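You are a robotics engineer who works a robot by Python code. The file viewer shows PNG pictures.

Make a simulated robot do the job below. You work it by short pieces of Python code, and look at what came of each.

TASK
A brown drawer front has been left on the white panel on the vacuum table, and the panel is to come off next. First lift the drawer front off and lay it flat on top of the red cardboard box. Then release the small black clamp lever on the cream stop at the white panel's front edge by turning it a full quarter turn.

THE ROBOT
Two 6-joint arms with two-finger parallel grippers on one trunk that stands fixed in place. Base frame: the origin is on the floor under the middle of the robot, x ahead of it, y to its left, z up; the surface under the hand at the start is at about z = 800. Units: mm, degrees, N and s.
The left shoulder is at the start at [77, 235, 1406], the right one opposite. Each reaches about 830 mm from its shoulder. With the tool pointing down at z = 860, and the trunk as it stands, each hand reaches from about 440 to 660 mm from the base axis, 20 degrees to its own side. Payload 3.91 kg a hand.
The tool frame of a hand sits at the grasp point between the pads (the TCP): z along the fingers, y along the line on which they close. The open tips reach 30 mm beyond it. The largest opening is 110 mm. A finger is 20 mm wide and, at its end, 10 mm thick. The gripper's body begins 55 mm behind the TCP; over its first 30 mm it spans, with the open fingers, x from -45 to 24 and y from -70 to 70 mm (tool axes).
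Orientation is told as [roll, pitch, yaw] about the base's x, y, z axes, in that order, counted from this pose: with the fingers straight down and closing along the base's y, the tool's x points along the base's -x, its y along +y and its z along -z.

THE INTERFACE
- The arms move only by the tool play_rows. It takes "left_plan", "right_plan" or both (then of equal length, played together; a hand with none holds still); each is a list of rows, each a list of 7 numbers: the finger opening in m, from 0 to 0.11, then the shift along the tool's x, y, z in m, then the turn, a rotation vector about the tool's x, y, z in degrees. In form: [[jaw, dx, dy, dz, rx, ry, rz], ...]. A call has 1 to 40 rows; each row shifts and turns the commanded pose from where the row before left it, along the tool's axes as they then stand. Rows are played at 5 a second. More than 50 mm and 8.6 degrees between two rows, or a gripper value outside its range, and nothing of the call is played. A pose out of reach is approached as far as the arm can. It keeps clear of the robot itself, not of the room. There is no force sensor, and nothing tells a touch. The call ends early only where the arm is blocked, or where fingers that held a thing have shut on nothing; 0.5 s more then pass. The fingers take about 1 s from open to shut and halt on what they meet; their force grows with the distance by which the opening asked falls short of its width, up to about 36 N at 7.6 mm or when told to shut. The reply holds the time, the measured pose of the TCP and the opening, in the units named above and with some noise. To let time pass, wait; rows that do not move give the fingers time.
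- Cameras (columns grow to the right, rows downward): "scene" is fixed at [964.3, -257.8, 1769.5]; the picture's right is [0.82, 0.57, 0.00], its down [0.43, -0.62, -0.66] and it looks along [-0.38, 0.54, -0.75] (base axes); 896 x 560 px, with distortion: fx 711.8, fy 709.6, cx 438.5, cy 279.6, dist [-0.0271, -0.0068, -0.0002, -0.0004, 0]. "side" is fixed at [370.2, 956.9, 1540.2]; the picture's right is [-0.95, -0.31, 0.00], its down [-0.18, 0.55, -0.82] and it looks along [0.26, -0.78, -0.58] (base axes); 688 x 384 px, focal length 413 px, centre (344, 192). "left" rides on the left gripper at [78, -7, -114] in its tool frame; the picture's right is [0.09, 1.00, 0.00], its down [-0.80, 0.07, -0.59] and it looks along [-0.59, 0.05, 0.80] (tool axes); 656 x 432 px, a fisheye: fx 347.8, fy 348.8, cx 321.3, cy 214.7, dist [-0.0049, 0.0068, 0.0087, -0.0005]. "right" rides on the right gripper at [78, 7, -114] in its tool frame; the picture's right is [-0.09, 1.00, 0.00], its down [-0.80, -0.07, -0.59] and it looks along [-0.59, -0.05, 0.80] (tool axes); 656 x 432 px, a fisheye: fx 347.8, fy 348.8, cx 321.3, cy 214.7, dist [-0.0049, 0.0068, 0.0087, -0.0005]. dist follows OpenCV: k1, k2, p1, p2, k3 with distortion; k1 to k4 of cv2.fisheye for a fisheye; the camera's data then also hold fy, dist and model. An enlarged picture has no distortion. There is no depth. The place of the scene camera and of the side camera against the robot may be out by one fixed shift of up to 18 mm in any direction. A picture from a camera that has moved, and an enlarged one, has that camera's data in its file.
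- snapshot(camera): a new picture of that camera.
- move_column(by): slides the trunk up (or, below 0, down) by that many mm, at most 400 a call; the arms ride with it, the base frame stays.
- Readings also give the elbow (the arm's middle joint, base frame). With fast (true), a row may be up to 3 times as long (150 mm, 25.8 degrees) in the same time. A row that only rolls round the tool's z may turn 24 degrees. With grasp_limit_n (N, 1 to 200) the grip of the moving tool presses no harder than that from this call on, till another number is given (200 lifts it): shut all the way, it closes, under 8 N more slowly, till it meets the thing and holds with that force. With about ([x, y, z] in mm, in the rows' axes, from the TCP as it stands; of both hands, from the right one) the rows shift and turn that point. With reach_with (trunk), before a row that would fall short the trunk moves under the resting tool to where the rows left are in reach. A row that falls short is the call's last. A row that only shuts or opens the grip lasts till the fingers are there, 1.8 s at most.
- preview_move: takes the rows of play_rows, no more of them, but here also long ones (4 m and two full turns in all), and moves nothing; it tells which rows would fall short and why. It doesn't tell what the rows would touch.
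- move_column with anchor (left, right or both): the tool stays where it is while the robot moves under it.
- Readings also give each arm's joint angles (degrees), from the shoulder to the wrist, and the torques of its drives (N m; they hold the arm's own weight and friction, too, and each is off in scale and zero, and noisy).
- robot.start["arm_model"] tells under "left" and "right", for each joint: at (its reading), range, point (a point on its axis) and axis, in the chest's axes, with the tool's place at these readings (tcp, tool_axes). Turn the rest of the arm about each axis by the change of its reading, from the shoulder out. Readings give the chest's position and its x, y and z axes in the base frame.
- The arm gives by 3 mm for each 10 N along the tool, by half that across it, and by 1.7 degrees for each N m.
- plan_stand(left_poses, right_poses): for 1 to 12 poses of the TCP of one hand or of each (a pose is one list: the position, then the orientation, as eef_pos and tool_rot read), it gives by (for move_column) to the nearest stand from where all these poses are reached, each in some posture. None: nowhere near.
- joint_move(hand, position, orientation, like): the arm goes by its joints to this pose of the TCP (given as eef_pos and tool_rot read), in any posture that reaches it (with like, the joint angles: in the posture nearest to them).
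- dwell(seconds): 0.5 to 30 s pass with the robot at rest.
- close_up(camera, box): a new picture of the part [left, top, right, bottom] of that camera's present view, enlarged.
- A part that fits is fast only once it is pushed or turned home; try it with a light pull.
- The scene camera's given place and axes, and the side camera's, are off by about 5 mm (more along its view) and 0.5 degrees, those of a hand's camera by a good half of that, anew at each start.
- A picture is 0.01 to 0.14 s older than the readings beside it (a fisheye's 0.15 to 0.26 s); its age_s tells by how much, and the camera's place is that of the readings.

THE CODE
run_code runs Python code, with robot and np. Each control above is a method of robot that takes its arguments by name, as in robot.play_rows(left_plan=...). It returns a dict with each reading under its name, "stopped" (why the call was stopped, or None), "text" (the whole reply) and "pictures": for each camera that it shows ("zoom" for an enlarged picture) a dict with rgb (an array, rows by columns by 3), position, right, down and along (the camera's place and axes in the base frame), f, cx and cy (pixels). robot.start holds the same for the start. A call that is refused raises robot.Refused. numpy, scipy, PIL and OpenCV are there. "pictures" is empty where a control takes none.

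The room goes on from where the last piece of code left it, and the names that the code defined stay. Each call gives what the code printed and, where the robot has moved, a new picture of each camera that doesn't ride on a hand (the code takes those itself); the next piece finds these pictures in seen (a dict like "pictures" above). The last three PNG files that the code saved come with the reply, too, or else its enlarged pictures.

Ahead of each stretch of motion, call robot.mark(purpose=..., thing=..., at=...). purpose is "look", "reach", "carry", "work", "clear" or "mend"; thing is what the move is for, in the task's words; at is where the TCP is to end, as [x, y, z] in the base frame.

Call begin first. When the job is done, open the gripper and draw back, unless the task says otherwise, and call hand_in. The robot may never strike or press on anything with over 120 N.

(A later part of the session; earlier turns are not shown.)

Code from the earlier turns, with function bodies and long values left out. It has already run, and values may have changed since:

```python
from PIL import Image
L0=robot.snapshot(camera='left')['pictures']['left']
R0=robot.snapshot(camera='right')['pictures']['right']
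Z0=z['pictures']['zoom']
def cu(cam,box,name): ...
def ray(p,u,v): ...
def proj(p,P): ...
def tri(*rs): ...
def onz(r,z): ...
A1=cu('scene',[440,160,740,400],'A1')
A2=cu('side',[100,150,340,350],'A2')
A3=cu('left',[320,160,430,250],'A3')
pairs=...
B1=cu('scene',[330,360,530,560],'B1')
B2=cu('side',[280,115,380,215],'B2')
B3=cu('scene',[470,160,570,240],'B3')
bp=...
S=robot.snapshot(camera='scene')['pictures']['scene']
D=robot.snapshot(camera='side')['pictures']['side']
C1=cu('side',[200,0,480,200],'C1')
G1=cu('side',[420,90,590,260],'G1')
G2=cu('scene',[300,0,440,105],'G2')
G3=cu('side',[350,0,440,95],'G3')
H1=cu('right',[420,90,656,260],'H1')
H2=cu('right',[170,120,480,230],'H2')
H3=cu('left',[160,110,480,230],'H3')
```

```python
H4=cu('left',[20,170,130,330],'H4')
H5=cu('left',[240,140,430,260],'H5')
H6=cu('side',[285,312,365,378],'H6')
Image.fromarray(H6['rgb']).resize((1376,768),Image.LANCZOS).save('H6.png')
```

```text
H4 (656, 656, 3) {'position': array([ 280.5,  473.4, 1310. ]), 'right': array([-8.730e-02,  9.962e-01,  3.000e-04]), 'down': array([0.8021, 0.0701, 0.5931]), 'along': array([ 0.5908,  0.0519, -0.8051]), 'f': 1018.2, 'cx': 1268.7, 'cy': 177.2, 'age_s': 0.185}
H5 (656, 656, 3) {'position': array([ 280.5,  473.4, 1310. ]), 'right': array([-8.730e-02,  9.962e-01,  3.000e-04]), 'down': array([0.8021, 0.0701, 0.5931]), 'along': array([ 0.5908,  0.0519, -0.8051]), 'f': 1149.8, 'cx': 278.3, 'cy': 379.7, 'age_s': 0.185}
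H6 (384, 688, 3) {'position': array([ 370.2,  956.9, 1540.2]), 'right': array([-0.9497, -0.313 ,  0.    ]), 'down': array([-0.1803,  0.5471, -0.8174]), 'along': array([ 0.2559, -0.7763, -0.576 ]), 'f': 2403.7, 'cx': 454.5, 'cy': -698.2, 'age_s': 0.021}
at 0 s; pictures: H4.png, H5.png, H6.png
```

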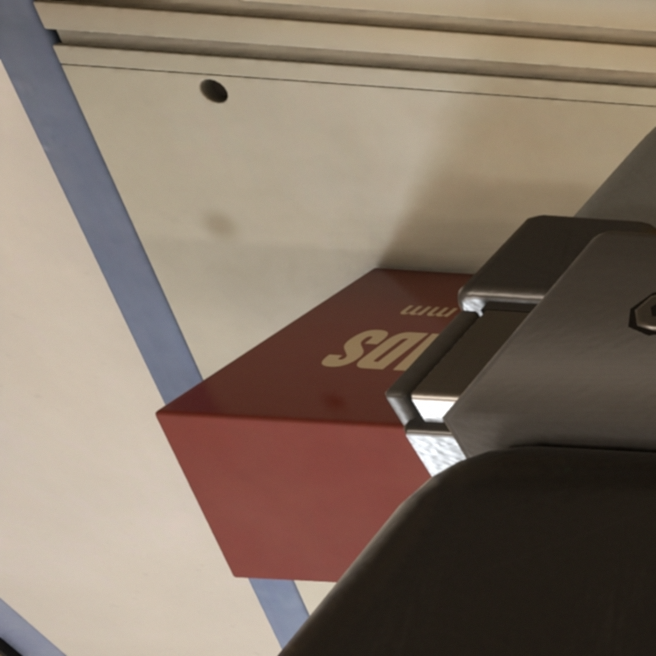

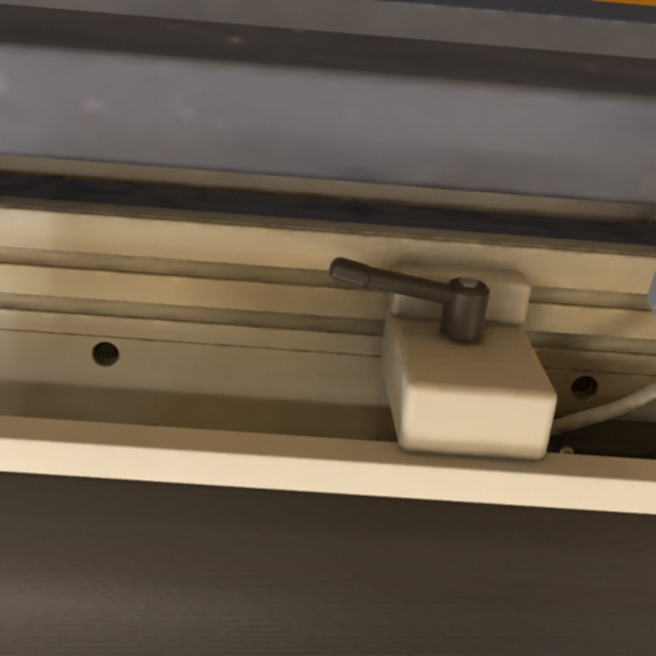

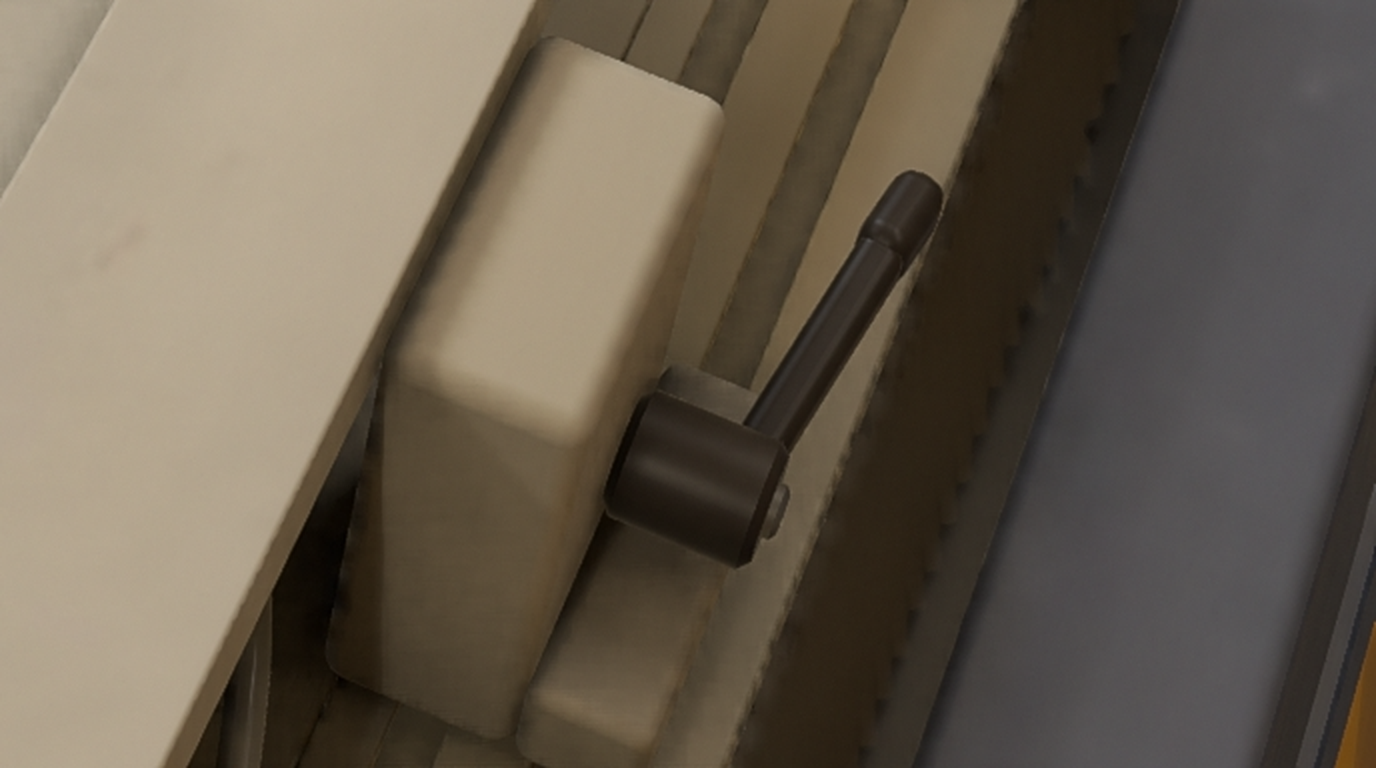

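```python
from scipy.optimize import least_squares
from scipy.spatial.transform import Rotation as Rot
np.set_printoptions(suppress=True,precision=2,linewidth=160)
R00=np.diag([-1.,1,-1])
def rpy2R(r): return Rot.from_euler('xyz',r,degrees=True).as_matrix()@R00
def R2rpy(R): return Rot.from_matrix(R@R00.T).as_euler('xyz',degrees=True)
st=robot.start
def toolpt(st,h,p): return np.array(st[h+'_eef_pos'])+rpy2R(st[h+'_tool_rot'])@np.array(p,float)
for p in (A1,B1,B3,G2,S): p['cam']='scene'
for p in (A2,B2,Z0,G1,G3,H6,D,C1): p['cam']='side'
for p in (A3,H3,H4,H5,L0): p['cam']='left'
for p in (H1,H2,R0): p['cam']='right'
obs={}
for k,(a,b) in pairs.items(): obs[k]=[(A1,*a),(A2,*b)]
for k,(a,b) in bp.items(): obs[k]=[(B1,*a),(B2,*b)]
obs['t -x-y']+=[(H1,445,278),(H4,156,413)]
obs['t +x-y']+=[(H1,369,481),(H4,234,576)]
obs['hole1']+=[(H1,198,60.5),(H4,214,91)]
obs['b -x-y']=[(B1,293,425),(H1,252,241),(H4,376,268)]
obs['b +x-y']=[(B1,470,530),(H1,217,387)]
obs['hole2']=[(B1,355,75.5),(A2,609,142),(H1,639,15)]
obs['hole3']=[(A2,550,269),(H5,105.5,353.5)]
obs['hub']=[(H6,782/2,512/2),(A3,336,216)]
obs['tip']=[(H6,918/2,192/2),(A3,113,194),(B3,141,479)]
obs['neck']=[(H6,884/2,247/2),(A3,162,207),(B3,170,447)]
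obs['stop -y']=[(H6,724/2,108/2),(A3,228,398),(B3,281,293)]
obs['stop +y']=[(H6,575/2,441/2),(A3,486,412),(B3,401,164)]
known=[(toolpt(st,'left',[0,55,30]),G2,611,316),(toolpt(st,'left',[0,-64,30]),G2,352,511),(toolpt(st,'left',[0,64,30]),G1,479/2,733/2),
(toolpt(st,'right',[0,64,30]),G3,283,362.5),(toolpt(st,'right',[0,-55,30]),G3,320.5,309),
(toolpt(st,'right',[0,-55,30]),H2,107.5,345),(toolpt(st,'right',[0,55,30]),H2,561,308),
(toolpt(st,'left',[0,-55,30]),H3,114.5,309),(toolpt(st,'left',[0,55,30]),H3,547,343)]
cams=['scene','side','left','right']
def corr(p,c):
    i=cams.index(p['cam']);t=c[3+6*i:6+6*i];r=c[6+6*i:9+6*i]
    M=np.stack([p['right'],p['down'],p['along']],1)
    q=dict(p);q['position']=p['position']+M@t+(c[:3] if i<2 else 0)
    M2=M@Rot.from_rotvec(np.radians(r)).as_matrix()
    q['right'],q['down'],q['along']=M2.T
    return q
def bundle(obs,known,verbose=True):
    names=list(obs)
    X0=np.concatenate([np.zeros(27)]+[tri(*[ray(*o) for o in obs[n]])[0] for n in names])
    def e(P,p,u,v,c):
        q=corr(p,c);d=(P-q['position'])@q['along']
        return (proj(q,P)[0]-[u,v])*d/p['f']
    def res(X):
        c=X[:27];r=[c[:3]/10]
        for i in range(4):
            s=1 if i<2 else .6
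            r+=[c[3+6*i:6+6*i]/(np.array([3,3,5])*s),c[6+6*i:9+6*i]/(.35*s)]
        for j,n in enumerate(names):
            for o in obs[n]: r.append(e(X[27+3*j:30+3*j],*o,c)/.7)
        for P,p,u,v in known: r.append(e(P,p,u,v,c)/1.0)
        return np.concatenate(r)
    s=least_squares(res,X0)
    c=s.x[:27];cov=np.linalg.inv(s.jac.T@s.jac);sd=np.sqrt(np.diag(cov))
    P={n:s.x[27+3*j:30+3*j] for j,n in enumerate(names)}
    if verbose:
        print('cost',s.cost,c[:3],c[3:].reshape(4,6))
        for j,n in enumerate(names): print(n,P[n],sd[27+3*j:30+3*j],[round(float(np.linalg.norm(e(P[n],*o,c))),1) for o in obs[n]])
        print([e(P_,p,u,v,c) for P_,p,u,v in known])
    return c,P
cal,PT=bundle(obs,known)
```

```text
cost 29.222868700999964 [ 7.8   4.62 -7.14] [[-0.66  1.38 -0.51  0.41  0.16  0.09]
 [-1.11  0.74 -3.54  0.18  0.04 -0.11]
 [ 0.65  1.72 -0.78  0.03 -0.33  0.1 ]
 [-5.06 -1.16 -1.61  0.03 -0.04  0.25]]
near-right(-x,-y) [ 669.24  251.95 1006.  ] [0.84 0.97 1.  ] [0.1, 0.1]
far-right [ 864.    252.13 1043.14] [1.04 1.18 1.28] [0.2, 0.2]
far-left [ 866.45  652.01 1034.55] [1.27 1.31 1.58] [0.2, 0.2]
near-left [671.57 650.99 999.35] [1.05 1.16 1.29] [0.3, 0.3]
in nr [ 712.24  297.67 1012.55] [0.89 1.02 1.07] [0.8, 0.8]
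in fr [ 821.25  296.4  1032.97] [1.   1.14 1.23] [0.8, 0.8]
in fl [ 822.42  606.56 1028.43] [1.18 1.25 1.46] [0.2, 0.2]
in nl [ 714.81  607.49 1007.7 ] [1.07 1.15 1.29] [0.5, 0.5]
panel nr [572.52 306.75 966.44] [0.82 0.9  0.98] [0.5, 0.5]
panel in nr [626.23 361.32 977.03] [0.86 0.95 1.02] [0.1, 0.1]
panel in fr [ 911.07  360.75 1029.89] [1.15 1.23 1.44] [0.2, 0.2]
t -x+y [ 669.09  153.21 1015.03] [0.82 0.99 0.97] [0.4, 0.4]
t +x+y [ 765.77  153.66 1032.65] [0.9  1.07 1.08] [0.1, 0.1]
t +x-y [ 765.74   14.42 1032.94] [0.79 0.91 0.89] [0.1, 0.4, 0.2, 0.5]
t -x-y [ 668.78   14.52 1014.07] [0.71 0.87 0.82] [0.5, 0.4, 0.6, 0.5]
hole1 [593.89 -35.44 874.04] [0.79 0.87 1.02] [0.1, 0.3, 0.2, 0.2]
b -x-y [691.21  15.25 893.08] [0.88 0.88 1.1 ] [0.8, 0.3, 0.5]
b +x-y [788.01  15.07 910.34] [1.04 1.06 1.69] [0.1, 0.1]
hole2 [594.7  190.56 874.34] [0.91 0.92 1.13] [0.6, 0.6, 0.1]
hole3 [593.9  418.   874.33] [1.2  1.03 1.72] [0.1, 0.1]
hub [526.02 573.06 899.02] [1.07 1.   1.59] [0.3, 0.4]
tip [523.58 517.4  902.2 ] [0.89 0.86 1.16] [1.0, 1.0, 0.9]
neck [524.82 529.46 904.09] [0.9  0.87 1.17] [0.6, 0.7, 0.5]
stop -y [543.96 545.67 951.78] [0.86 0.87 1.08] [0.9, 1.1, 0.6]
stop +y [543.74 604.03 951.53] [0.89 0.96 1.15] [0.4, 0.4, 0.4]
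[array([-0.26,  0.44]), array([ 0.75, -1.48]), array([ 0.05, -0.21]), array([ 0.05, -0.1 ]), array([ 0.11, -0.43]), array([-0.29, -0.72]), array([-2.06, -0.71]), array([1.02, 0.68]), array([-0.58,  0.19])]
at 0 s; pictures: none, as the robot has not moved
```

```python
tl=np.radians(10.5)
U=np.array([np.cos(tl),0,np.sin(tl)]);V=np.array([0,1.,0]);N=np.array([-np.sin(tl),0,np.cos(tl)])
TB=np.stack([U,V,N],1);O=np.array([594.,0,874.2])
def toT(P): return TB.T@(np.array(P)-O)
def frT(p): return O+TB@np.array(p,float)
for k,v in PT.items(): print(k,toT(v))
def cr(p,u,v): return ray(corr(p,cal),u,v)
def online(r,P,d):
    X=tri(r,(P,d));return (X[0]-P)@d,X[1]
def onplane(r,P,n):
    o,d=r;return o+d*((np.array(P)-o)@n)/(d@n)
print('thick',online(cr(A1,157,414),PT['near-right(-x,-y)'],N),online(cr(A1,472,541),PT['far-right'],N),online(cr(A2,353,366),PT['near-left'],N),'panel',online(cr(A1,75,327),PT['panel nr'],N))
print('panel far corner',toT(onplane(cr(A1,695,541),PT['panel nr'],N)))
# rail
print('rail end',tri(cr(G1,299/2,352/2),cr(H2,457,0)))
def line_y(obsl):
    # lines along y: find (x,z)
    A=[];b=[]
    for o,d in obsl:
        n=np.array([d[2],-d[0]]);n/=np.linalg.norm(n);A.append(n);b.append(n@o[[0,2]])
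    A=np.array(A);b=np.array(b);s=np.linalg.lstsq(A,b,rcond=None)[0];return s,A@s-b
print('rail inner top',line_y([cr(Z0,548,0),cr(Z0,416,384),cr(H5,0,153),cr(H5,656,207),cr(B1,262,0),cr(B1,0,283)]))
print('rail outer top',line_y([cr(Z0,650,0),cr(Z0,540,384),cr(H5,0,43),cr(H5,656,95),cr(B1,168,0),cr(B1,0,168)]))
print('table front edge',line_y([cr(Z0,492,0),cr(Z0,345,384),cr(H5,0,208),cr(H5,656,250),cr(B1,288,0),cr(B1,0,316)]))
AM=robot.start['arm_model']
def fk(h,q,chest):
    m=AM[h];T=np.eye(4);pts=[];axs=[]
    for i in range(7):
        p=np.array(m['point'][i]);a=np.array(m['axis'][i])
        pts.append(T[:3,:3]@p+T[:3,3]);axs.append(T[:3,:3]@a)
        if not a.any(): continue
        R=Rot.from_rotvec(a/np.linalg.norm(a)*np.radians(q[i]-m['at'][i])).as_matrix()
        J=np.eye(4);J[:3,:3]=R;J[:3,3]=p-R@p;T=T@J
    cp,cR=chest
    return cp+cR@(T[:3,:3]@m['tcp']+T[:3,3]),cR@T[:3,:3]@np.array(m['tool_axes']).T,np.array(pts)@cR.T+cp,np.array(axs)@cR.T
def chest(st,dz=0): return np.array(st['chest position'])+[0,0,dz],np.array(st['chest axes']).T
idx=[0,1,3,4,5,6]
def ik(h,P,R,ch,q0):
    rg=np.array(AM[h]['range'])[idx]
    def f(x):
        q=np.zeros(7);q[idx]=x;p,r,_,_=fk(h,q,ch)
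        return np.concatenate([p-P,200*Rot.from_matrix(r@R.T).as_rotvec()])
    s=least_squares(f,np.clip(np.array(q0,float)[idx],rg[:,0]+.1,rg[:,1]-.1),bounds=(rg[:,0],rg[:,1]))
    q=np.zeros(7);q[idx]=s.x;return q,np.linalg.norm(s.fun)
for h in ('left','right'): print(fk(h,st[h+'_joint angles'],chest(st))[:3])
```

```text
near-right(-x,-y) [ 98.   251.95 115.88]
far-right [296.26 252.13 116.91]
far-left [297.11 652.01 108.01]
near-left [ 99.08 650.99 108.92]
in nr [141.47 297.67 114.49]
in fr [252.37 296.4  114.7 ]
in fl [252.7  606.56 110.02]
in nl [143.11 607.49 109.25]
panel nr [ -4.31 306.75  94.61]
panel in nr [ 50.43 361.32  95.24]
panel in fr [340.14 360.75  95.3 ]
t -x+y [ 99.5  153.21 124.79]
t +x+y [197.77 153.66 124.49]
t +x-y [197.79  14.42 124.79]
t -x-y [ 99.02  14.52 123.9 ]
hole1 [ -0.14 -35.44  -0.14]
b -x-y [99.02 15.25  0.85]
b +x-y [197.35  15.07   0.18]
hole2 [  0.72 190.56   0.01]
hole3 [ -0.08 418.     0.14]
hub [-62.32 573.06  36.79]
tip [-64.13 517.4   40.37]
neck [-62.57 529.46  42.  ]
stop -y [-35.06 545.67  85.4 ]
stop +y [-35.32 604.03  85.19]
thick (np.float64(-17.648566569232294), [0.3, 0.3]) (np.float64(-19.755596190262057), [0.1, 0.1]) (np.float64(-20.06756919018614), [0.2, 0.2]) panel (np.float64(-17.376938668341836), [0.4, 0.4])
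panel far corner [393.95 306.33  94.61]
rail end (array([ 550.2, -168.3,  851.6]), [49.1, 49.1])
rail inner top (array([507.74, 846.97]), array([-2.79, -3.8 ,  1.7 ,  3.28,  1.4 ,  0.85]))
rail outer top (array([458.76, 840.03]), array([-4.46, -4.35,  3.59,  3.05,  2.77,  0.15]))
table front edge (array([528.53, 860.82]), array([ 1.42,  0.98,  0.63, -2.48, -0.31, -0.48]))
(array([ 355.18,  479.9 , 1197.48]), array([[-1.,  0.,  0.],
       [ 0.,  1., -0.],
       [-0., -0., -1.]]), array([[  80.8 ,  166.4 , 1405.96],
       [  77.81,  236.3 , 1406.25],
       [  75.56,  340.53, 1419.02],
       [  89.85,  584.49, 1445.62],
       [ 180.58,  563.22, 1427.47],
       [ 354.82,  479.96, 1387.49],
       [ 354.91,  479.93, 1332.49]]))
(array([ 638.07, -234.1 , 1119.28]), array([[-1., -0.,  0.],
       [-0.,  1.,  0.],
       [-0.,  0., -1.]]), array([[  80.8 , -163.6 , 1405.98],
       [  93.83, -232.19, 1411.75],
       [ 172.91, -244.2 , 1343.71],
       [ 370.44, -268.55, 1199.51],
       [ 462.12, -260.01, 1222.7 ],
       [ 637.4 , -234.16, 1309.28],
       [ 637.62, -234.13, 1254.28]]))
at 0 s; pictures: none, as the robot has not moved
```

```python
def graspR(th,tilt=0.):
    t=np.radians(th)
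    z=np.array([np.cos(t),np.sin(t),0]);x=np.array([-np.sin(t),np.cos(t),0]);y=np.cross(z,x)
    return TB@Rot.from_euler('x',tilt,degrees=True).as_matrix()@np.stack([x,y,z],1)
Rg=graspR(55,-1.1);Pg=frT([112.5,271.7,106.2])
Rp=graspR(55);Pp=frT([112.5-49,271.7-368,135])
print(Pg,R2rpy(Rg),Pp,Rg)
print(robot.plan_stand(right_poses=[list(Pg)+list(R2rpy(Rg)),list(Pp)+list(R2rpy(Rp))])['text'])
rng=np.random.default_rng(0)
def allik(h,P,R,ch,n=16):
    rg=np.array(AM[h]['range']);out=[]
    for i in range(n):
        q,e=ik(h,P,R,ch,rng.uniform(rg[:,0],rg[:,1]))
        if e<.5 and not any(np.abs(q-o).max()<3 for o in out): out.append(q)
    return out
for dz in (-200,-250,-300,-350):
    ch=chest(st,dz)
    for nm,P,R in (('g',Pg,Rg),('p',Pp,Rp)):
        for q in allik('right',P,R,ch): 
            pts=fk('right',q,ch)[2];print(dz,nm,q.round(0),'elbow',pts[3].round(0),'wrist',pts[5].round(0))
print('post',onplane(cr(G1,374/2,159/2),[0,0,800],np.array([0,0,1.])),onplane(cr(G1,430/2,166/2),[0,0,800],np.array([0,0,1.])),onplane(cr(C1,370,218),[0,0,800],np.array([0,0,1.])))
```

```text
[685.26 271.7  999.12] [ 95.18  -9.21 -35.52] [ 631.83  -96.3  1018.51] [[-0.8  -0.18  0.57]
 [ 0.57  0.02  0.82]
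 [-0.16  0.98  0.09]]
by: -500.0
-200 p [ 25.   9.   0.  90.  88. -50.  17.] elbow [ 252. -279.  901.] wrist [ 525. -252.  999.]
-200 p [  25.    9.    0.   90.  -92.   50. -163.] elbow [ 252. -279.  901.] wrist [ 525. -252.  999.]
-250 p [  28.   11.    0.   95.  -97.   51. -152.] elbow [ 270. -286.  863.] wrist [ 525. -252.  999.]
-250 p [ 28.  11.   0.  95.  83. -51.  28.] elbow [ 270. -286.  863.] wrist [ 525. -252.  999.]
-300 p [  32.   13.    0.   99. -102.   52. -141.] elbow [ 292. -295.  829.] wrist [ 525. -252.  999.]
-300 p [ 32.  13.   0.  99.  78. -52.  39.] elbow [ 292. -294.  829.] wrist [ 525. -252.  999.]
-350 p [ 37.  15.   0. 102.  75. -53.  48.] elbow [ 318. -303.  801.] wrist [ 525. -252.  999.]
-350 p [  37.   15.    0.  102. -105.   53. -132.] elbow [ 318. -303.  801.] wrist [ 525. -252.  999.]
post [ 502.71 -595.16  800.  ] [ 453.56 -596.76  800.  ] [ 849.68 -597.42  800.  ]
at 0 s; pictures: scene, side
```

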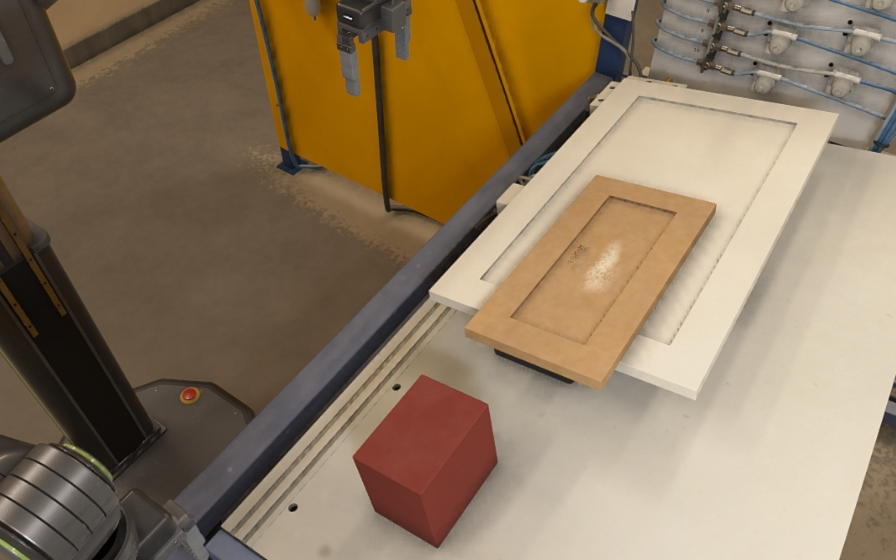

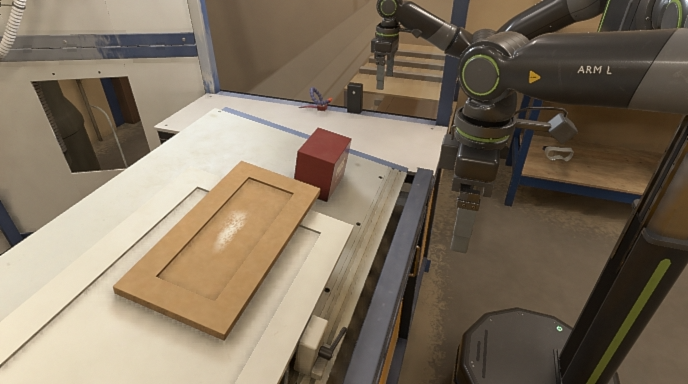

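```python
for dz in (-300,-350,-400,-450,-500,-550):
    ch=chest(st,dz)
    best=min((ik('right',Pg,Rg,ch,rng.uniform(*np.array(AM['right']['range']).T)) for i in range(8)),key=lambda a:a[1])
    print(dz,'best',best)
    for nm,P,R in (('g',Pg,Rg),('p',Pp,Rp)):
        for q in allik('right',P,R,ch,8): 
            pts=fk('right',q,ch)[2];print(dz,nm,q.round(0),'elbow',pts[3].round(0),'wrist',pts[5].round(0))
print('left')
for dz in (-100,-150,-200,-250,-300):
    ch=chest(st,dz)
    for q in allik('left',Pg,Rg,ch,8): 
        pts=fk('left',q,ch)[2];print(dz,q.round(0),'elbow',pts[3].round(0),'wrist',pts[5].round(0))
```

```text
-300 best (array([ 63.85, -23.  ,   0.  ,  37.34,  81.98, -26.12,  -2.07]), np.float64(17.270084877963775))
-300 p [ 32.  13.   0.  99.  78. -52.  39.] elbow [ 292. -294.  829.] wrist [ 525. -252.  999.]
-300 p [  32.   13.    0.   99. -102.   52. -141.] elbow [ 292. -295.  829.] wrist [ 525. -252.  999.]
-350 best (array([  65.98,  -23.  ,    0.  ,   44.06, -114.46,   27.48, -162.77]), np.float64(15.721143313717485))
-350 p [  37.   15.    0.  102. -105.   53. -132.] elbow [ 318. -303.  801.] wrist [ 525. -252.  999.]
-350 p [ 37.  15.   0. 102.  75. -53.  48.] elbow [ 318. -303.  801.] wrist [ 525. -252.  999.]
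-400 best (array([  69.24,  -23.  ,    0.  ,   48.7 , -127.42,   29.24, -146.89]), np.float64(10.747032786596678))
-400 p [ 43.  17.   0. 103.  72. -55.  56.] elbow [ 344. -310.  779.] wrist [ 525. -252.  999.]
-450 best (array([  73.21,  -23.  ,    0.  ,   51.78, -138.12,   30.9 , -133.37]), np.float64(2.468407178706534))
-450 p [ 49.  20.   0. 103.  70. -57.  63.] elbow [ 369. -317.  762.] wrist [ 525. -252.  999.]
-450 p [  49.   20.    0.  103. -110.   57. -117.] elbow [ 369. -317.  762.] wrist [ 525. -252.  999.]
-500 best (array([ 79.2 , -21.46,   0.  ,  51.22,  37.96, -32.65,  55.05]), np.float64(1.5061680807405865e-13))
-500 g [  79.  -21.    0.   51. -142.   33. -125.] elbow [380. -40. 837.] wrist [578. 116. 982.]
-500 g [ 79. -21.   0.  51.  38. -33.  55.] elbow [380. -40. 837.] wrist [578. 116. 982.]
-500 p [ 55.  22.   0. 101.  70. -59.  69.] elbow [ 392. -321.  749.] wrist [ 525. -252.  999.]
-500 p [  55.   22.    0.  101. -110.   59. -111.] elbow [ 392. -321.  749.] wrist [ 525. -252.  999.]
-550 best (array([ 86.41, -19.07,   0.  ,  48.02,  37.97, -33.84,  60.38]), np.float64(2.9599266730583455e-13))
-550 g [  86.  -19.    0.   48. -142.   34. -120.] elbow [391. -43. 826.] wrist [578. 116. 982.]
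-550 g [ 86. -19.   0.  48.  38. -34.  60.] elbow [391. -43. 826.] wrist [578. 116. 982.]
-550 p [ 62.  24.   0.  99.  69. -61.  73.] elbow [ 411. -322.  740.] wrist [ 525. -252.  999.]
-550 p [  62.   24.    0.   99. -111.   61. -107.] elbow [ 411. -322.  740.] wrist [ 525. -252.  999.]
left
-100 [  36.   -6.    0.   50.   79.   68. -162.] elbow [ 298.  178. 1032.] wrist [578. 116. 982.]
-100 [  36.   -7.    0.   50. -101.  -68.   18.] elbow [ 298.  178. 1032.] wrist [578. 116. 982.]
-150 [ 35.  -7.   0.  61. -97. -67.   6.] elbow [293. 176. 979.] wrist [578. 116. 982.]
-200 [ 36.  -7.   0.  69. -93. -66.  -4.] elbow [297. 174. 932.] wrist [578. 116. 982.]
-250 [ 38.  -7.   0.  76.  91.  67. 167.] elbow [308. 173. 891.] wrist [578. 116. 982.]
-250 [ 38.  -7.   0.  76. -89. -67. -13.] elbow [308. 173. 891.] wrist [578. 116. 982.]
-300 [ 41.  -6.   0.  80. -85. -68. -21.] elbow [323. 173. 854.] wrist [578. 116. 982.]
-300 [ 41.  -6.   0.  80.  95.  68. 159.] elbow [323. 174. 854.] wrist [578. 116. 982.]
at 0 s; pictures: none, as the robot has not moved
```

```python
from scipy.spatial.transform import Slerp
from scipy.interpolate import CubicSpline, PchipInterpolator
def grid(x,y,z,s=6):
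    g=np.meshgrid(*[np.linspace(a,b,max(2,int(abs(b-a)/s)+1)) for a,b in (x,y,z)]);return np.stack([a.ravel() for a in g],1)
def hand_pts(w):
    h=w/2
    ring=np.array([[37*np.cos(a),37*np.sin(a),z] for a in np.linspace(0,6.28,24) for z in np.arange(-160,-100,6)])
    return {'fing':np.vstack([grid((-10,10),(s*h,s*(h+10)),(10,30),3) for s in (1,-1)]+[grid((-10,10),(s*h,s*(h+15)),(-55,10),4) for s in (1,-1)]),
      'body':np.vstack([grid((-24,24),(-56,56),(-105,-55)),grid((-45,-24),(-18,18),(-105,-60)),ring]),
      'cam':grid((62,100),(-24,12),(-138,-98))}
OB={'box':((98,199),(13,155),(0,125)),'panel':((-5,395),(306.5,1110),(76,95)),'table':((-68,700),(-100,1200),(-60,0)),'rail':((-150,-88),(-110,1200),(-70,-4)),
'stop':((-36,-4),(545,605),(0,86)),'pod':((100,300),(325,480),(0,76))}
def dbox(P,b):
    b=np.array(b,float);d=np.maximum(b[:,0]-P,P-b[:,1]);return np.linalg.norm(np.maximum(d,0),axis=1)+np.minimum(d.max(1),0)
def clear(P,R,w,pts=None,OB=OB):
    out={}
    for n,g in hand_pts(w).items():
        W=(g@R.T+P-O)@TB
        for k,b in OB.items(): out[n,k]=dbox(W,b).min()
    if pts is not None:
        W=np.vstack([np.linspace(pts[3],pts[4],6),np.linspace(pts[4],pts[5],10)]);W=(W-O)@TB
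        for k,b in OB.items(): out['arm',k]=dbox(W,b).min()-55
    return out
def sim(path,q0,ch,h='left',OB=OB,show=1):
    q=np.array(q0,float);worst={};mx=0;me=0
    for i,(P,R,w) in enumerate(path):
        q2,e=ik(h,P,R,ch,q);mx=max(mx,np.abs(q2-q).max());me=max(me,e);q=q2;pts=fk(h,q,ch)[2];c=clear(P,R,w,pts,OB)
        for k,v in c.items(): worst[k]=min(worst.get(k,1e9),v)
        k=min(c,key=c.get)
        if show and (i%show==0 or i==len(path)-1): print(i,P.round(0),q.round(0),round(e,1),'elb',pts[3].round(0),k,round(c[k],1))
    print(' max dq',round(mx,1),'err',round(me,1),{k:round(float(v),1) for k,v in worst.items() if v<30})
    return q
def ss(t): t=np.clip(t,0,1);return t*t*(3-2*t)
def rotN(a): return Rot.from_rotvec(N*np.radians(a)).as_matrix()
Cd=frT([197.7,451.7,103]);Cb=frT([149.5,84,134.7])
rel=Rg.T@(Cd-Pg);print(rel)
def carry(a_end,n=24):
    Re=rotN(a_end)@Rp;Pe=Cb-Re@rel
    out=[]
    for t in np.linspace(0,1,n+1):
        out.append((Pg+N*65+(Pe+N*30-Pg-N*65)*t,rotN(a_end*t)@Rp,19))
    return out+[(Pe,Re,19)]
for dz in (-150,-220,-280):
    ch=chest(st,dz);print(dz)
    q,_=ik('left',Pg+N*65,Rg,ch,[35,-7,0,61,-97,-67,6])
    sim(carry(-90),q,ch,show=3)
```

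```text
[ 33.47   0.26 196.34]
-150
0 [ 673.  272. 1063.] [ 34.  -8.   0.  74. -93. -66.  -7.] 0.0 elb [289. 171. 977.] ('body', 'box') 30.0
3 [ 656.  259. 1059.] [ 26. -10.   0.  85. -91. -52. -13.] 0.0 elb [245. 167. 952.] ('body', 'box') 42.5
6 [ 639.  246. 1055.] [ 18. -11.   0.  94. -85. -38. -19.] 0.0 elb [206. 166. 935.] ('body', 'box') 58.4
9 [ 621.  233. 1051.] [ 12. -10.   0. 101. -72. -25. -30.] 0.0 elb [173. 173. 923.] ('body', 'panel') 73.0
12 [ 604.  220. 1047.] [  8.  -8.   0. 106. -45. -16. -54.] 0.0 elb [146. 188. 915.] ('fing', 'box') 70.0
15 [ 586.  208. 1043.] [  4.  -4.   0. 110.   3. -13. -97.] 0.0 elb [126. 211. 909.] ('fing', 'box') 65.6
18 [ 569.  195. 1039.] [   2.    0.    0.  112.   43.  -18. -131.] 0.0 elb [113. 239. 907.] ('fing', 'box') 73.0
21 [ 551.  182. 1034.] [   1.    5.    0.  112.   66.  -25. -149.] 0.0 elb [106. 268. 908.] ('cam', 'panel') 73.5
24 [ 534.  169. 1030.] [   1.    9.    0.  112.   81.  -33. -158.] 0.0 elb [105. 294. 911.] ('cam', 'panel') 66.4
25 [ 539.  169. 1001.] [   0.    8.    0.  106.   89.  -33. -169.] 0.0 elb [103. 288. 910.] ('cam', 'panel') 50.8
 max dq 17.0 err 0.0 {('body', 'box'): 30.0}
-220
0 [ 673.  272. 1063.] [ 38.  -7.   0.  82. -88. -67. -20.] 0.0 elb [308. 170. 922.] ('body', 'box') 30.0
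3 [ 656.  259. 1059.] [ 30. -10.   0.  93. -82. -54. -28.] 0.0 elb [268. 164. 895.] ('body', 'box') 42.5
6 [ 639.  246. 1055.] [ 23. -11.   0. 102. -72. -42. -38.] 0.0 elb [232. 164. 876.] ('body', 'box') 58.4
9 [ 621.  233. 1051.] [ 18. -10.   0. 110. -54. -33. -52.] 0.0 elb [202. 171. 862.] ('body', 'panel') 73.0
12 [ 604.  220. 1047.] [ 13.  -7.   0. 115. -29. -29. -72.] 0.0 elb [178. 189. 852.] ('fing', 'box') 70.0
15 [ 586.  208. 1043.] [ 10.  -3.   0. 119.  -2. -28. -91.] 0.0 elb [159. 216. 844.] ('fing', 'box') 65.6
18 [ 569.  195. 1039.] [   7.    2.    0.  121.   22.  -29. -107.] 0.0 elb [146. 249. 842.] ('fing', 'box') 73.0
21 [ 551.  182. 1034.] [   6.    8.    0.  122.   44.  -32. -121.] 0.0 elb [139. 284. 843.] ('cam', 'panel') 73.5
24 [ 534.  169. 1030.] [   6.   13.    0.  121.   63.  -36. -133.] 0.0 elb [137. 314. 849.] ('cam', 'panel') 66.4
25 [ 539.  169. 1001.] [   4.   11.    0.  117.   71.  -34. -144.] 0.0 elb [126. 305. 845.] ('cam', 'panel') 50.8
 max dq 10.6 err 0.0 {('body', 'box'): 30.0}
-280
0 [ 673.  272. 1063.] [ 43.  -6.   0.  86. -83. -69. -29.] 0.0 elb [331. 171. 882.] ('body', 'box') 30.0
3 [ 656.  259. 1059.] [ 36.  -8.   0.  98. -75. -58. -38.] 0.0 elb [296. 166. 854.] ('arm', 'rail') 36.1
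6 [ 639.  246. 1055.] [ 30.  -9.   0. 107. -63. -49. -50.] 0.0 elb [265. 166. 833.] ('arm', 'rail') 48.8
9 [ 621.  233. 1051.] [ 24.  -9.   0. 115. -45. -43. -63.] 0.0 elb [238. 174. 817.] ('arm', 'rail') 63.0
12 [ 604.  220. 1047.] [ 20.  -6.   0. 121. -25. -40. -77.] 0.0 elb [217. 194. 804.] ('fing', 'box') 70.0
15 [ 586.  208. 1043.] [ 17.  -1.   0. 125.  -5. -40. -88.] 0.0 elb [201. 225. 796.] ('fing', 'box') 65.6
18 [ 569.  195. 1039.] [ 14.   5.   0. 127.  14. -41. -96.] 0.0 elb [189. 264. 793.] ('fing', 'box') 73.0
21 [ 551.  182. 1034.] [  13.   12.    0.  128.   33.  -40. -104.] 0.0 elb [181. 303. 796.] ('cam', 'panel') 73.5
24 [ 534.  169. 1030.] [  12.   17.    0.  127.   52.  -41. -114.] 0.0 elb [177. 337. 804.] ('cam', 'panel') 66.4
25 [ 539.  169. 1001.] [   9.   15.    0.  124.   57.  -38. -123.] 0.0 elb [160. 325. 796.] ('cam', 'panel') 50.8
 max dq 9.4 err 0.0 {('body', 'box'): 30.0}
at 0 s; pictures: none, as the robot has not moved
```

```python
print('blue bar',[onplane(cr(H2,u,v),O,N) for u,v in ((575,300),(506,300),(495,300))])
def spline_path(Ps,Rs,ws,n,ts=None,rts=None):
    Ps=np.array(Ps,float)
    if ts is None:
        ts=np.r_[0,np.cumsum(np.linalg.norm(np.diff(Ps,axis=0),axis=1))];ts/=ts[-1]
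    cs=CubicSpline(ts,Ps,bc_type='natural')
    sl=Slerp(rts if rts is not None else np.linspace(0,1,len(Rs)),Rot.from_matrix(Rs))
    # trapezoid speed profile
    v=np.minimum(1,np.minimum(np.arange(1,n+1),np.arange(n,0,-1))/max(1,min(4,n/3)));s=np.minimum(1,np.cumsum(v)/v.sum())
    return [(cs(t),sl(t).as_matrix(),ws[0]+(ws[1]-ws[0])*min(1,t*1.3)) for t in s]
DZ=-200
P0=np.array(st['left_eef_pos'])+[0,0,DZ];R0_=rpy2R(st['left_tool_rot'])
a=np.radians(42);back=-(np.cos(a)*U+np.sin(a)*V)
Ppre=Pg+back*80
path=spline_path([P0,[455,300,1015],[545,215,1000],Ppre],[R0_,Rg,Rg],(110,52),24,rts=[0,.92,1])
q=sim(path,st['left_joint angles'],chest(st,DZ))
q=sim([(Ppre+(Pg-Ppre)*t,Rg,52) for t in np.linspace(0,1,5)],q,chest(st,DZ))
```

```text
blue bar [array([ 741.76, -105.07,  901.59]), array([ 738.57, -142.56,  900.99]), array([ 738.06, -148.55,  900.9 ])]
0 [361. 477. 996.] [ -4.  90.   0. 118.  87. -86.  27.] 0.0 elb [  93.  587. 1206.] ('fing', 'rail') 143.8
1 [365. 468. 998.] [ -0.  86.   0. 120.  83. -92.  29.] 0.0 elb [ 100.  585. 1179.] ('fing', 'rail') 141.1
2 [ 372.  455. 1000.] [   5.   79.    0.  123.   76. -102.   32.] 0.0 elb [ 115.  579. 1140.] ('fing', 'rail') 137.3
3 [ 380.  438. 1003.] [  11.   69.    0.  127.   67. -114.   32.] 0.0 elb [ 143.  561. 1088.] ('fing', 'rail') 132.7
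4 [ 388.  421. 1006.] [  12.   67.    0.  131.   62. -115.   33.] 14.1 elb [ 147.  556. 1076.] ('fing', 'rail') 128.7
5 [ 396.  404. 1009.] [  12.   65.    0.  134.   57. -115.   32.] 30.1 elb [ 149.  550. 1065.] ('fing', 'rail') 125.4
6 [ 405.  386. 1011.] [  12.   62.    0.  136.   52. -115.   29.] 46.6 elb [ 152.  543. 1051.] ('fing', 'rail') 122.8
7 [ 414.  369. 1013.] [  12.   58.    0.  138.   45. -115.   25.] 62.9 elb [ 155.  531. 1031.] ('fing', 'rail') 121.0
8 [ 424.  352. 1014.] [  11.   50.    0.  140.   31. -115.   15.] 78.1 elb [157. 501. 988.] ('fing', 'rail') 119.3
9 [ 434.  334. 1015.] [  20.   -5.    0.  134.  -55. -115.  -46.] 26.2 elb [217. 198. 884.] ('fing', 'rail') 117.3
10 [ 444.  317. 1015.] [  22.   -7.    0.  132.  -57. -115.  -47.] 5.4 elb [230. 186. 891.] ('fing', 'panel') 109.6
11 [ 455.  299. 1015.] [  22.  -14.    0.  129.  -63. -106.  -48.] 0.0 elb [219. 147. 895.] ('fing', 'panel') 98.0
12 [ 467.  282. 1014.] [ 19. -21.   0. 126. -70. -94. -47.] 0.0 elb [200. 106. 902.] ('fing', 'panel') 88.0
13 [ 480.  265. 1012.] [ 19. -23.   0. 121. -73. -88. -44.] 9.6 elb [197.  94. 906.] ('fing', 'panel') 80.3
14 [ 493.  249. 1010.] [ 20. -23.   0. 117. -75. -84. -40.] 22.0 elb [200.  94. 907.] ('fing', 'panel') 75.5
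15 [ 508.  236. 1007.] [ 20. -23.   0. 111. -79. -80. -36.] 30.9 elb [202.  93. 908.] ('fing', 'panel') 73.5
16 [ 523.  225. 1004.] [ 21. -23.   0. 105. -84. -75. -30.] 34.9 elb [203.  93. 909.] ('fing', 'panel') 72.6
17 [ 540.  217. 1001.] [ 21. -23.   0.  99. -91. -70. -23.] 33.0 elb [203.  93. 909.] ('fing', 'panel') 69.5
18 [558. 212. 998.] [ 20. -23.   0.  94. -98. -66. -16.] 24.6 elb [202.  93. 908.] ('fing', 'panel') 67.8
19 [577. 212. 995.] [  20.  -23.    0.   90. -104.  -63.  -11.] 10.8 elb [202.  93. 908.] ('fing', 'panel') 66.5
20 [596. 213. 992.] [  21.  -22.    0.   86. -107.  -62.   -7.] 0.0 elb [209.  99. 908.] ('arm', 'rail') 59.7
21 [612. 216. 990.] [  24.  -20.    0.   83. -105.  -64.   -6.] 0.0 elb [224. 109. 910.] ('arm', 'rail') 54.2
22 [622. 217. 989.] [  26.  -18.    0.   80. -104.  -65.   -6.] 0.0 elb [235. 115. 913.] ('body', 'box') 47.4
23 [627. 218. 988.] [  27.  -18.    0.   79. -104.  -65.   -5.] 0.0 elb [240. 118. 914.] ('body', 'box') 42.5
 max dq 86.0 err 78.1 {}
0 [627. 218. 988.] [  27.  -18.    0.   79. -104.  -65.   -5.] 0.0 elb [240. 118. 914.] ('body', 'box') 42.5
1 [641. 232. 991.] [  29.  -15.    0.   77. -101.  -66.   -5.] 0.0 elb [255. 133. 916.] ('body', 'box') 27.7
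2 [656. 245. 994.] [ 31. -12.   0.  75. -98. -66.  -5.] 0.0 elb [269. 148. 920.] ('body', 'box') 18.9
3 [671. 258. 996.] [ 33. -10.   0.  72. -95. -66.  -4.] 0.0 elb [283. 161. 926.] ('body', 'box') 14.5
4 [685. 272. 999.] [ 36.  -7.   0.  69. -93. -66.  -4.] 0.0 elb [297. 174. 932.] ('fing', 'panel') 5.0
 max dq 3.1 err 0.0 {('fing', 'panel'): 5.0, ('fing', 'pod'): 23.6, ('body', 'box'): 10.0}
at 0 s; pictures: none, as the robot has not moved
```

```python
ch=chest(st,DZ)
q0,_=ik('left',P0,R0_,ch,st['left_joint angles'])
qpre,_=ik('left',Ppre,Rg,ch,[27,-18,0,79,-104,-65,-5])
def prof(n,k=4):
    v=np.minimum(1,np.minimum(np.arange(1,n+1),np.arange(n,0,-1))/max(1,min(k,n/3)));return np.minimum(1,np.cumsum(v)/v.sum())
def jpath(qs,ts,n,ws,ch,h='left'):
    cs=CubicSpline(ts,np.array(qs,float),bc_type='natural')
    return [(*fk(h,cs(t),ch)[:2],ws[0]+(ws[1]-ws[0])*min(1,t*1.3)) for t in prof(n)]
path=jpath([q0,qpre],[0,1],24,(110,52),ch)
q=sim(path,q0,ch)
```

```text
0 [366. 486. 992.] [ -6.  91.   0. 116.  87. -83.  25.] 0.0 elb [  90.  587. 1212.] ('fing', 'rail') 138.1
1 [378. 494. 985.] [ -5.  89.   0. 115.  83. -82.  24.] 0.0 elb [  90.  587. 1196.] ('fing', 'rail') 124.6
2 [396. 506. 975.] [ -4.  85.   0. 114.  76. -82.  23.] 0.0 elb [  91.  585. 1173.] ('fing', 'rail') 106.2
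3 [418. 520. 963.] [ -3.  79.   0. 112.  67. -81.  21.] 0.0 elb [  93.  581. 1141.] ('fing', 'rail') 86.0
4 [439. 532. 952.] [ -1.  74.   0. 110.  57. -80.  20.] 0.0 elb [  97.  573. 1110.] ('fing', 'rail') 66.8
5 [459. 543. 942.] [  1.  69.   0. 109.  48. -79.  19.] 0.0 elb [ 103.  563. 1080.] ('fing', 'rail') 49.9
6 [476. 551. 932.] [  2.  64.   0. 107.  39. -78.  17.] 0.0 elb [ 110.  550. 1052.] ('fing', 'rail') 34.3
7 [492. 556. 923.] [  4.  58.   0. 105.  30. -77.  16.] 0.0 elb [ 118.  534. 1024.] ('fing', 'rail') 20.1
8 [507. 557. 914.] [  5.  53.   0. 103.  21. -77.  14.] 0.0 elb [128. 516. 999.] ('fing', 'table') 4.6
9 [520. 556. 905.] [  7.  48.   0. 101.  11. -76.  13.] 0.0 elb [138. 495. 976.] ('fing', 'table') -8.3
10 [532. 550. 898.] [  8.  43.   0. 100.   2. -75.  11.] 0.0 elb [149. 472. 955.] ('fing', 'table') -18.2
11 [544. 541. 892.] [ 10.  37.   0.  98.  -7. -74.  10.] 0.0 elb [160. 447. 936.] ('fing', 'table') -26.2
12 [554. 528. 888.] [ 12.  32.   0.  96. -16. -73.   9.] 0.0 elb [171. 420. 920.] ('fing', 'table') -29.9
13 [564. 510. 885.] [ 13.  27.   0.  94. -25. -72.   7.] 0.0 elb [183. 391. 907.] ('fing', 'table') -30.0
14 [574. 489. 885.] [ 15.  22.   0.  92. -35. -72.   6.] 0.0 elb [193. 361. 897.] ('fing', 'table') -30.0
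15 [584. 464. 888.] [ 16.  16.   0.  91. -44. -71.   4.] 0.0 elb [204. 330. 890.] ('fing', 'table') -29.9
16 [593. 435. 894.] [ 18.  11.   0.  89. -53. -70.   3.] 0.0 elb [213. 298. 886.] ('fing', 'table') -27.5
17 [601. 402. 903.] [ 20.   6.   0.  87. -62. -69.   1.] 0.0 elb [222. 265. 885.] ('fing', 'table') -18.2
18 [609. 366. 915.] [ 21.   1.   0.  85. -71. -68.  -0.] 0.0 elb [229. 232. 886.] ('fing', 'panel') -9.5
19 [616. 327. 931.] [ 23.  -5.   0.  83. -81. -67.  -2.] 0.0 elb [234. 199. 891.] ('fing', 'panel') -9.5
20 [622. 286. 951.] [ 24. -10.   0.  82. -90. -66.  -3.] 0.0 elb [238. 166. 898.] ('fing', 'panel') -3.1
21 [625. 252. 969.] [ 26. -14.   0.  80. -97. -66.  -4.] 0.0 elb [239. 142. 905.] ('fing', 'panel') 26.4
22 [626. 230. 982.] [  26.  -17.    0.   79. -101.  -65.   -5.] 0.0 elb [240. 126. 911.] ('body', 'box') 43.4
23 [627. 218. 988.] [  27.  -18.    0.   79. -104.  -65.   -5.] 0.0 elb [240. 118. 914.] ('body', 'box') 42.5
 max dq 9.2 err 0.0 {('fing', 'panel'): -9.5, ('fing', 'table'): -30.0, ('fing', 'rail'): 17.2, ('fing', 'stop'): -15.8, ('body', 'panel'): -9.4, ('body', 'table'): -16.2, ('body', 'rail'): 17.3, ('body', 'stop'): 24.5, ('cam', 'table'): 26.7, ('cam', 'rail'): 9.3, ('arm', 'panel'): 26.7, ('arm', 'rail'): 26.4}
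at 0 s; pictures: none, as the robot has not moved
```

```python
from scipy.special import comb
def sparse_hand(w):
    h=w/2+10
    return np.array([[x,y,30] for x in(-10,10) for y in(-h,h)]+[[0,y,z] for y in(-h-5,h+5) for z in (0,-30)]+[[x,y,z] for x in(-24,24) for y in(-56,56) for z in(-55,-105)]+[[-45,0,-60],[-45,0,-105],[100,-24,-100],[100,12,-100],[100,-24,-138],[100,12,-138]])
def bez(C,t):
    n=len(C)-1;return sum(comb(n,i)*t**i*(1-t)**(n-i)*C[i] for i in range(n+1))
def optpath(qa,qb,ws,ch,margin=45,OB=OB,h='left',k=3):
    rg=np.array(AM[h]['range'])
    def ctrl(x):
        C=np.zeros((k+2,7));C[0]=qa;C[-1]=qb;C[1:-1][:,idx]=x.reshape(k,6);return C
    ts=np.linspace(0,1,15)
    def res(x):
        C=ctrl(x);Q=np.array([bez(C,t) for t in ts]);F=[fk(h,q,ch) for q in Q]
        r=[np.diff(Q,axis=0).ravel()*.5,np.diff([f[0] for f in F],axis=0).ravel()*.35]
        r.append(np.concatenate([Rot.from_matrix(a[1].T@b[1]).as_rotvec(degrees=True) for a,b in zip(F[:-1],F[1:])]))
        for t,f in list(zip(ts,F))[1:-1]:
            W=(sparse_hand(ws[0]+(ws[1]-ws[0])*t)@f[1].T+f[0]-O)@TB
            A=(np.linspace(f[2][4],f[2][5],4)-O)@TB
            r.append([max(0,margin-min(dbox(W,b).min(),dbox(A,b).min()-55))*1.5 for b in OB.values()])
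        r.append((np.maximum(0,rg[:,0]+4-Q)+np.maximum(0,Q-rg[:,1]+4))[:,idx].ravel()*8)
        return np.concatenate(r)
    x0=np.linspace(qa,qb,k+2)[1:-1][:,idx].ravel()
    s=least_squares(res,x0,max_nfev=25)
    return ctrl(s.x)
import time;t0=time.time()
Cc=optpath(q0,qpre,(110,52),ch);print(time.time()-t0)
path=[(*fk('left',bez(Cc,t),ch)[:2],110+(52-110)*min(1,t*1.3)) for t in prof(24)]
q=sim(path,q0,ch)
print([R2rpy(p[1]).round(0) for p in path[::2]])
```

```text
1.7119224071502686
0 [361. 479. 993.] [ -6.  91.   0. 118.  88. -84.  26.] 0.0 elb [  91.  587. 1212.] ('fing', 'rail') 141.3
1 [366. 476. 989.] [ -4.  88.   0. 119.  83. -86.  28.] 0.0 elb [  92.  587. 1194.] ('fing', 'rail') 133.8
2 [374. 470. 984.] [ -2.  84.   0. 121.  76. -89.  29.] 0.0 elb [  95.  584. 1167.] ('fing', 'rail') 122.8
3 [388. 463. 979.] [  1.  77.   0. 124.  67. -94.  29.] 0.0 elb [ 103.  578. 1128.] ('fing', 'rail') 109.3
4 [403. 455. 976.] [  3.  70.   0. 126.  57. -98.  26.] 0.0 elb [ 113.  565. 1089.] ('fing', 'rail') 98.4
5 [420. 445. 975.] [   6.   63.    0.  128.   47. -102.   22.] 0.0 elb [ 126.  547. 1050.] ('fing', 'rail') 90.4
6 [435. 434. 975.] [   8.   55.    0.  129.   37. -106.   18.] 0.0 elb [ 140.  523. 1013.] ('fing', 'rail') 83.7
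7 [449. 422. 974.] [  10.   48.    0.  130.   26. -109.   12.] 0.0 elb [155. 493. 979.] ('fing', 'rail') 79.3
8 [460. 408. 974.] [  12.   40.    0.  130.   16. -110.    6.] 0.0 elb [168. 459. 949.] ('fing', 'rail') 75.3
9 [470. 395. 972.] [  13.   32.    0.  130.    5. -111.    1.] 0.0 elb [178. 420. 923.] ('fing', 'rail') 71.1
10 [477. 382. 968.] [  14.   25.    0.  129.   -5. -111.   -4.] 0.0 elb [187. 380. 903.] ('fing', 'rail') 66.5
11 [483. 369. 964.] [  14.   18.    0.  128.  -16. -109.   -9.] 0.0 elb [192. 338. 888.] ('fing', 'rail') 61.5
12 [487. 357. 960.] [  15.   11.    0.  126.  -26. -106.  -13.] 0.0 elb [194. 296. 879.] ('fing', 'table') 55.5
13 [491. 346. 956.] [  15.    4.    0.  124.  -36. -102.  -16.] 0.0 elb [194. 257. 874.] ('fing', 'table') 50.5
14 [495. 335. 954.] [ 15.  -2.   0. 121. -46. -98. -18.] 0.0 elb [193. 220. 873.] ('fing', 'table') 47.0
15 [500. 324. 954.] [ 15.  -7.   0. 118. -55. -93. -19.] 0.0 elb [191. 188. 876.] ('fing', 'table') 45.7
16 [508. 311. 956.] [ 16. -12.   0. 114. -64. -87. -19.] 0.0 elb [190. 161. 880.] ('fing', 'panel') 46.2
17 [521. 296. 960.] [ 16. -15.   0. 109. -73. -81. -18.] 0.0 elb [190. 139. 886.] ('fing', 'panel') 32.9
18 [538. 279. 965.] [ 17. -18.   0. 104. -81. -76. -16.] 0.0 elb [192. 123. 893.] ('fing', 'panel') 21.8
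19 [560. 259. 971.] [ 19. -20.   0.  97. -88. -71. -14.] 0.0 elb [199. 113. 899.] ('fing', 'panel') 25.2
20 [585. 239. 977.] [ 21. -20.   0.  91. -95. -67. -11.] 0.0 elb [210. 110. 904.] ('fing', 'panel') 42.0
21 [606. 226. 982.] [  24.  -19.    0.   85. -100.  -66.   -8.] 0.0 elb [223. 112. 909.] ('body', 'table') 52.0
22 [620. 220. 986.] [  26.  -18.    0.   81. -102.  -65.   -6.] 0.0 elb [234. 116. 912.] ('body', 'box') 49.1
23 [627. 218. 988.] [  27.  -18.    0.   79. -104.  -65.   -5.] 0.0 elb [240. 118. 914.] ('body', 'box') 42.5
 max dq 10.5 err 0.0 {('fing', 'panel'): 21.8}
[array([ 1., -1., -0.]), array([ 5., -6., -2.]), array([ 14., -14.,  -7.]), array([ 22., -21., -13.]), array([ 29., -26., -16.]), array([ 35., -28., -15.]), array([ 40., -29., -13.]), array([ 48., -27., -12.]), array([ 59., -24., -14.]), array([ 72., -20., -21.]), array([ 86., -14., -31.]), array([ 94., -10., -35.])]
at 0 s; pictures: none, as the robot has not moved
```

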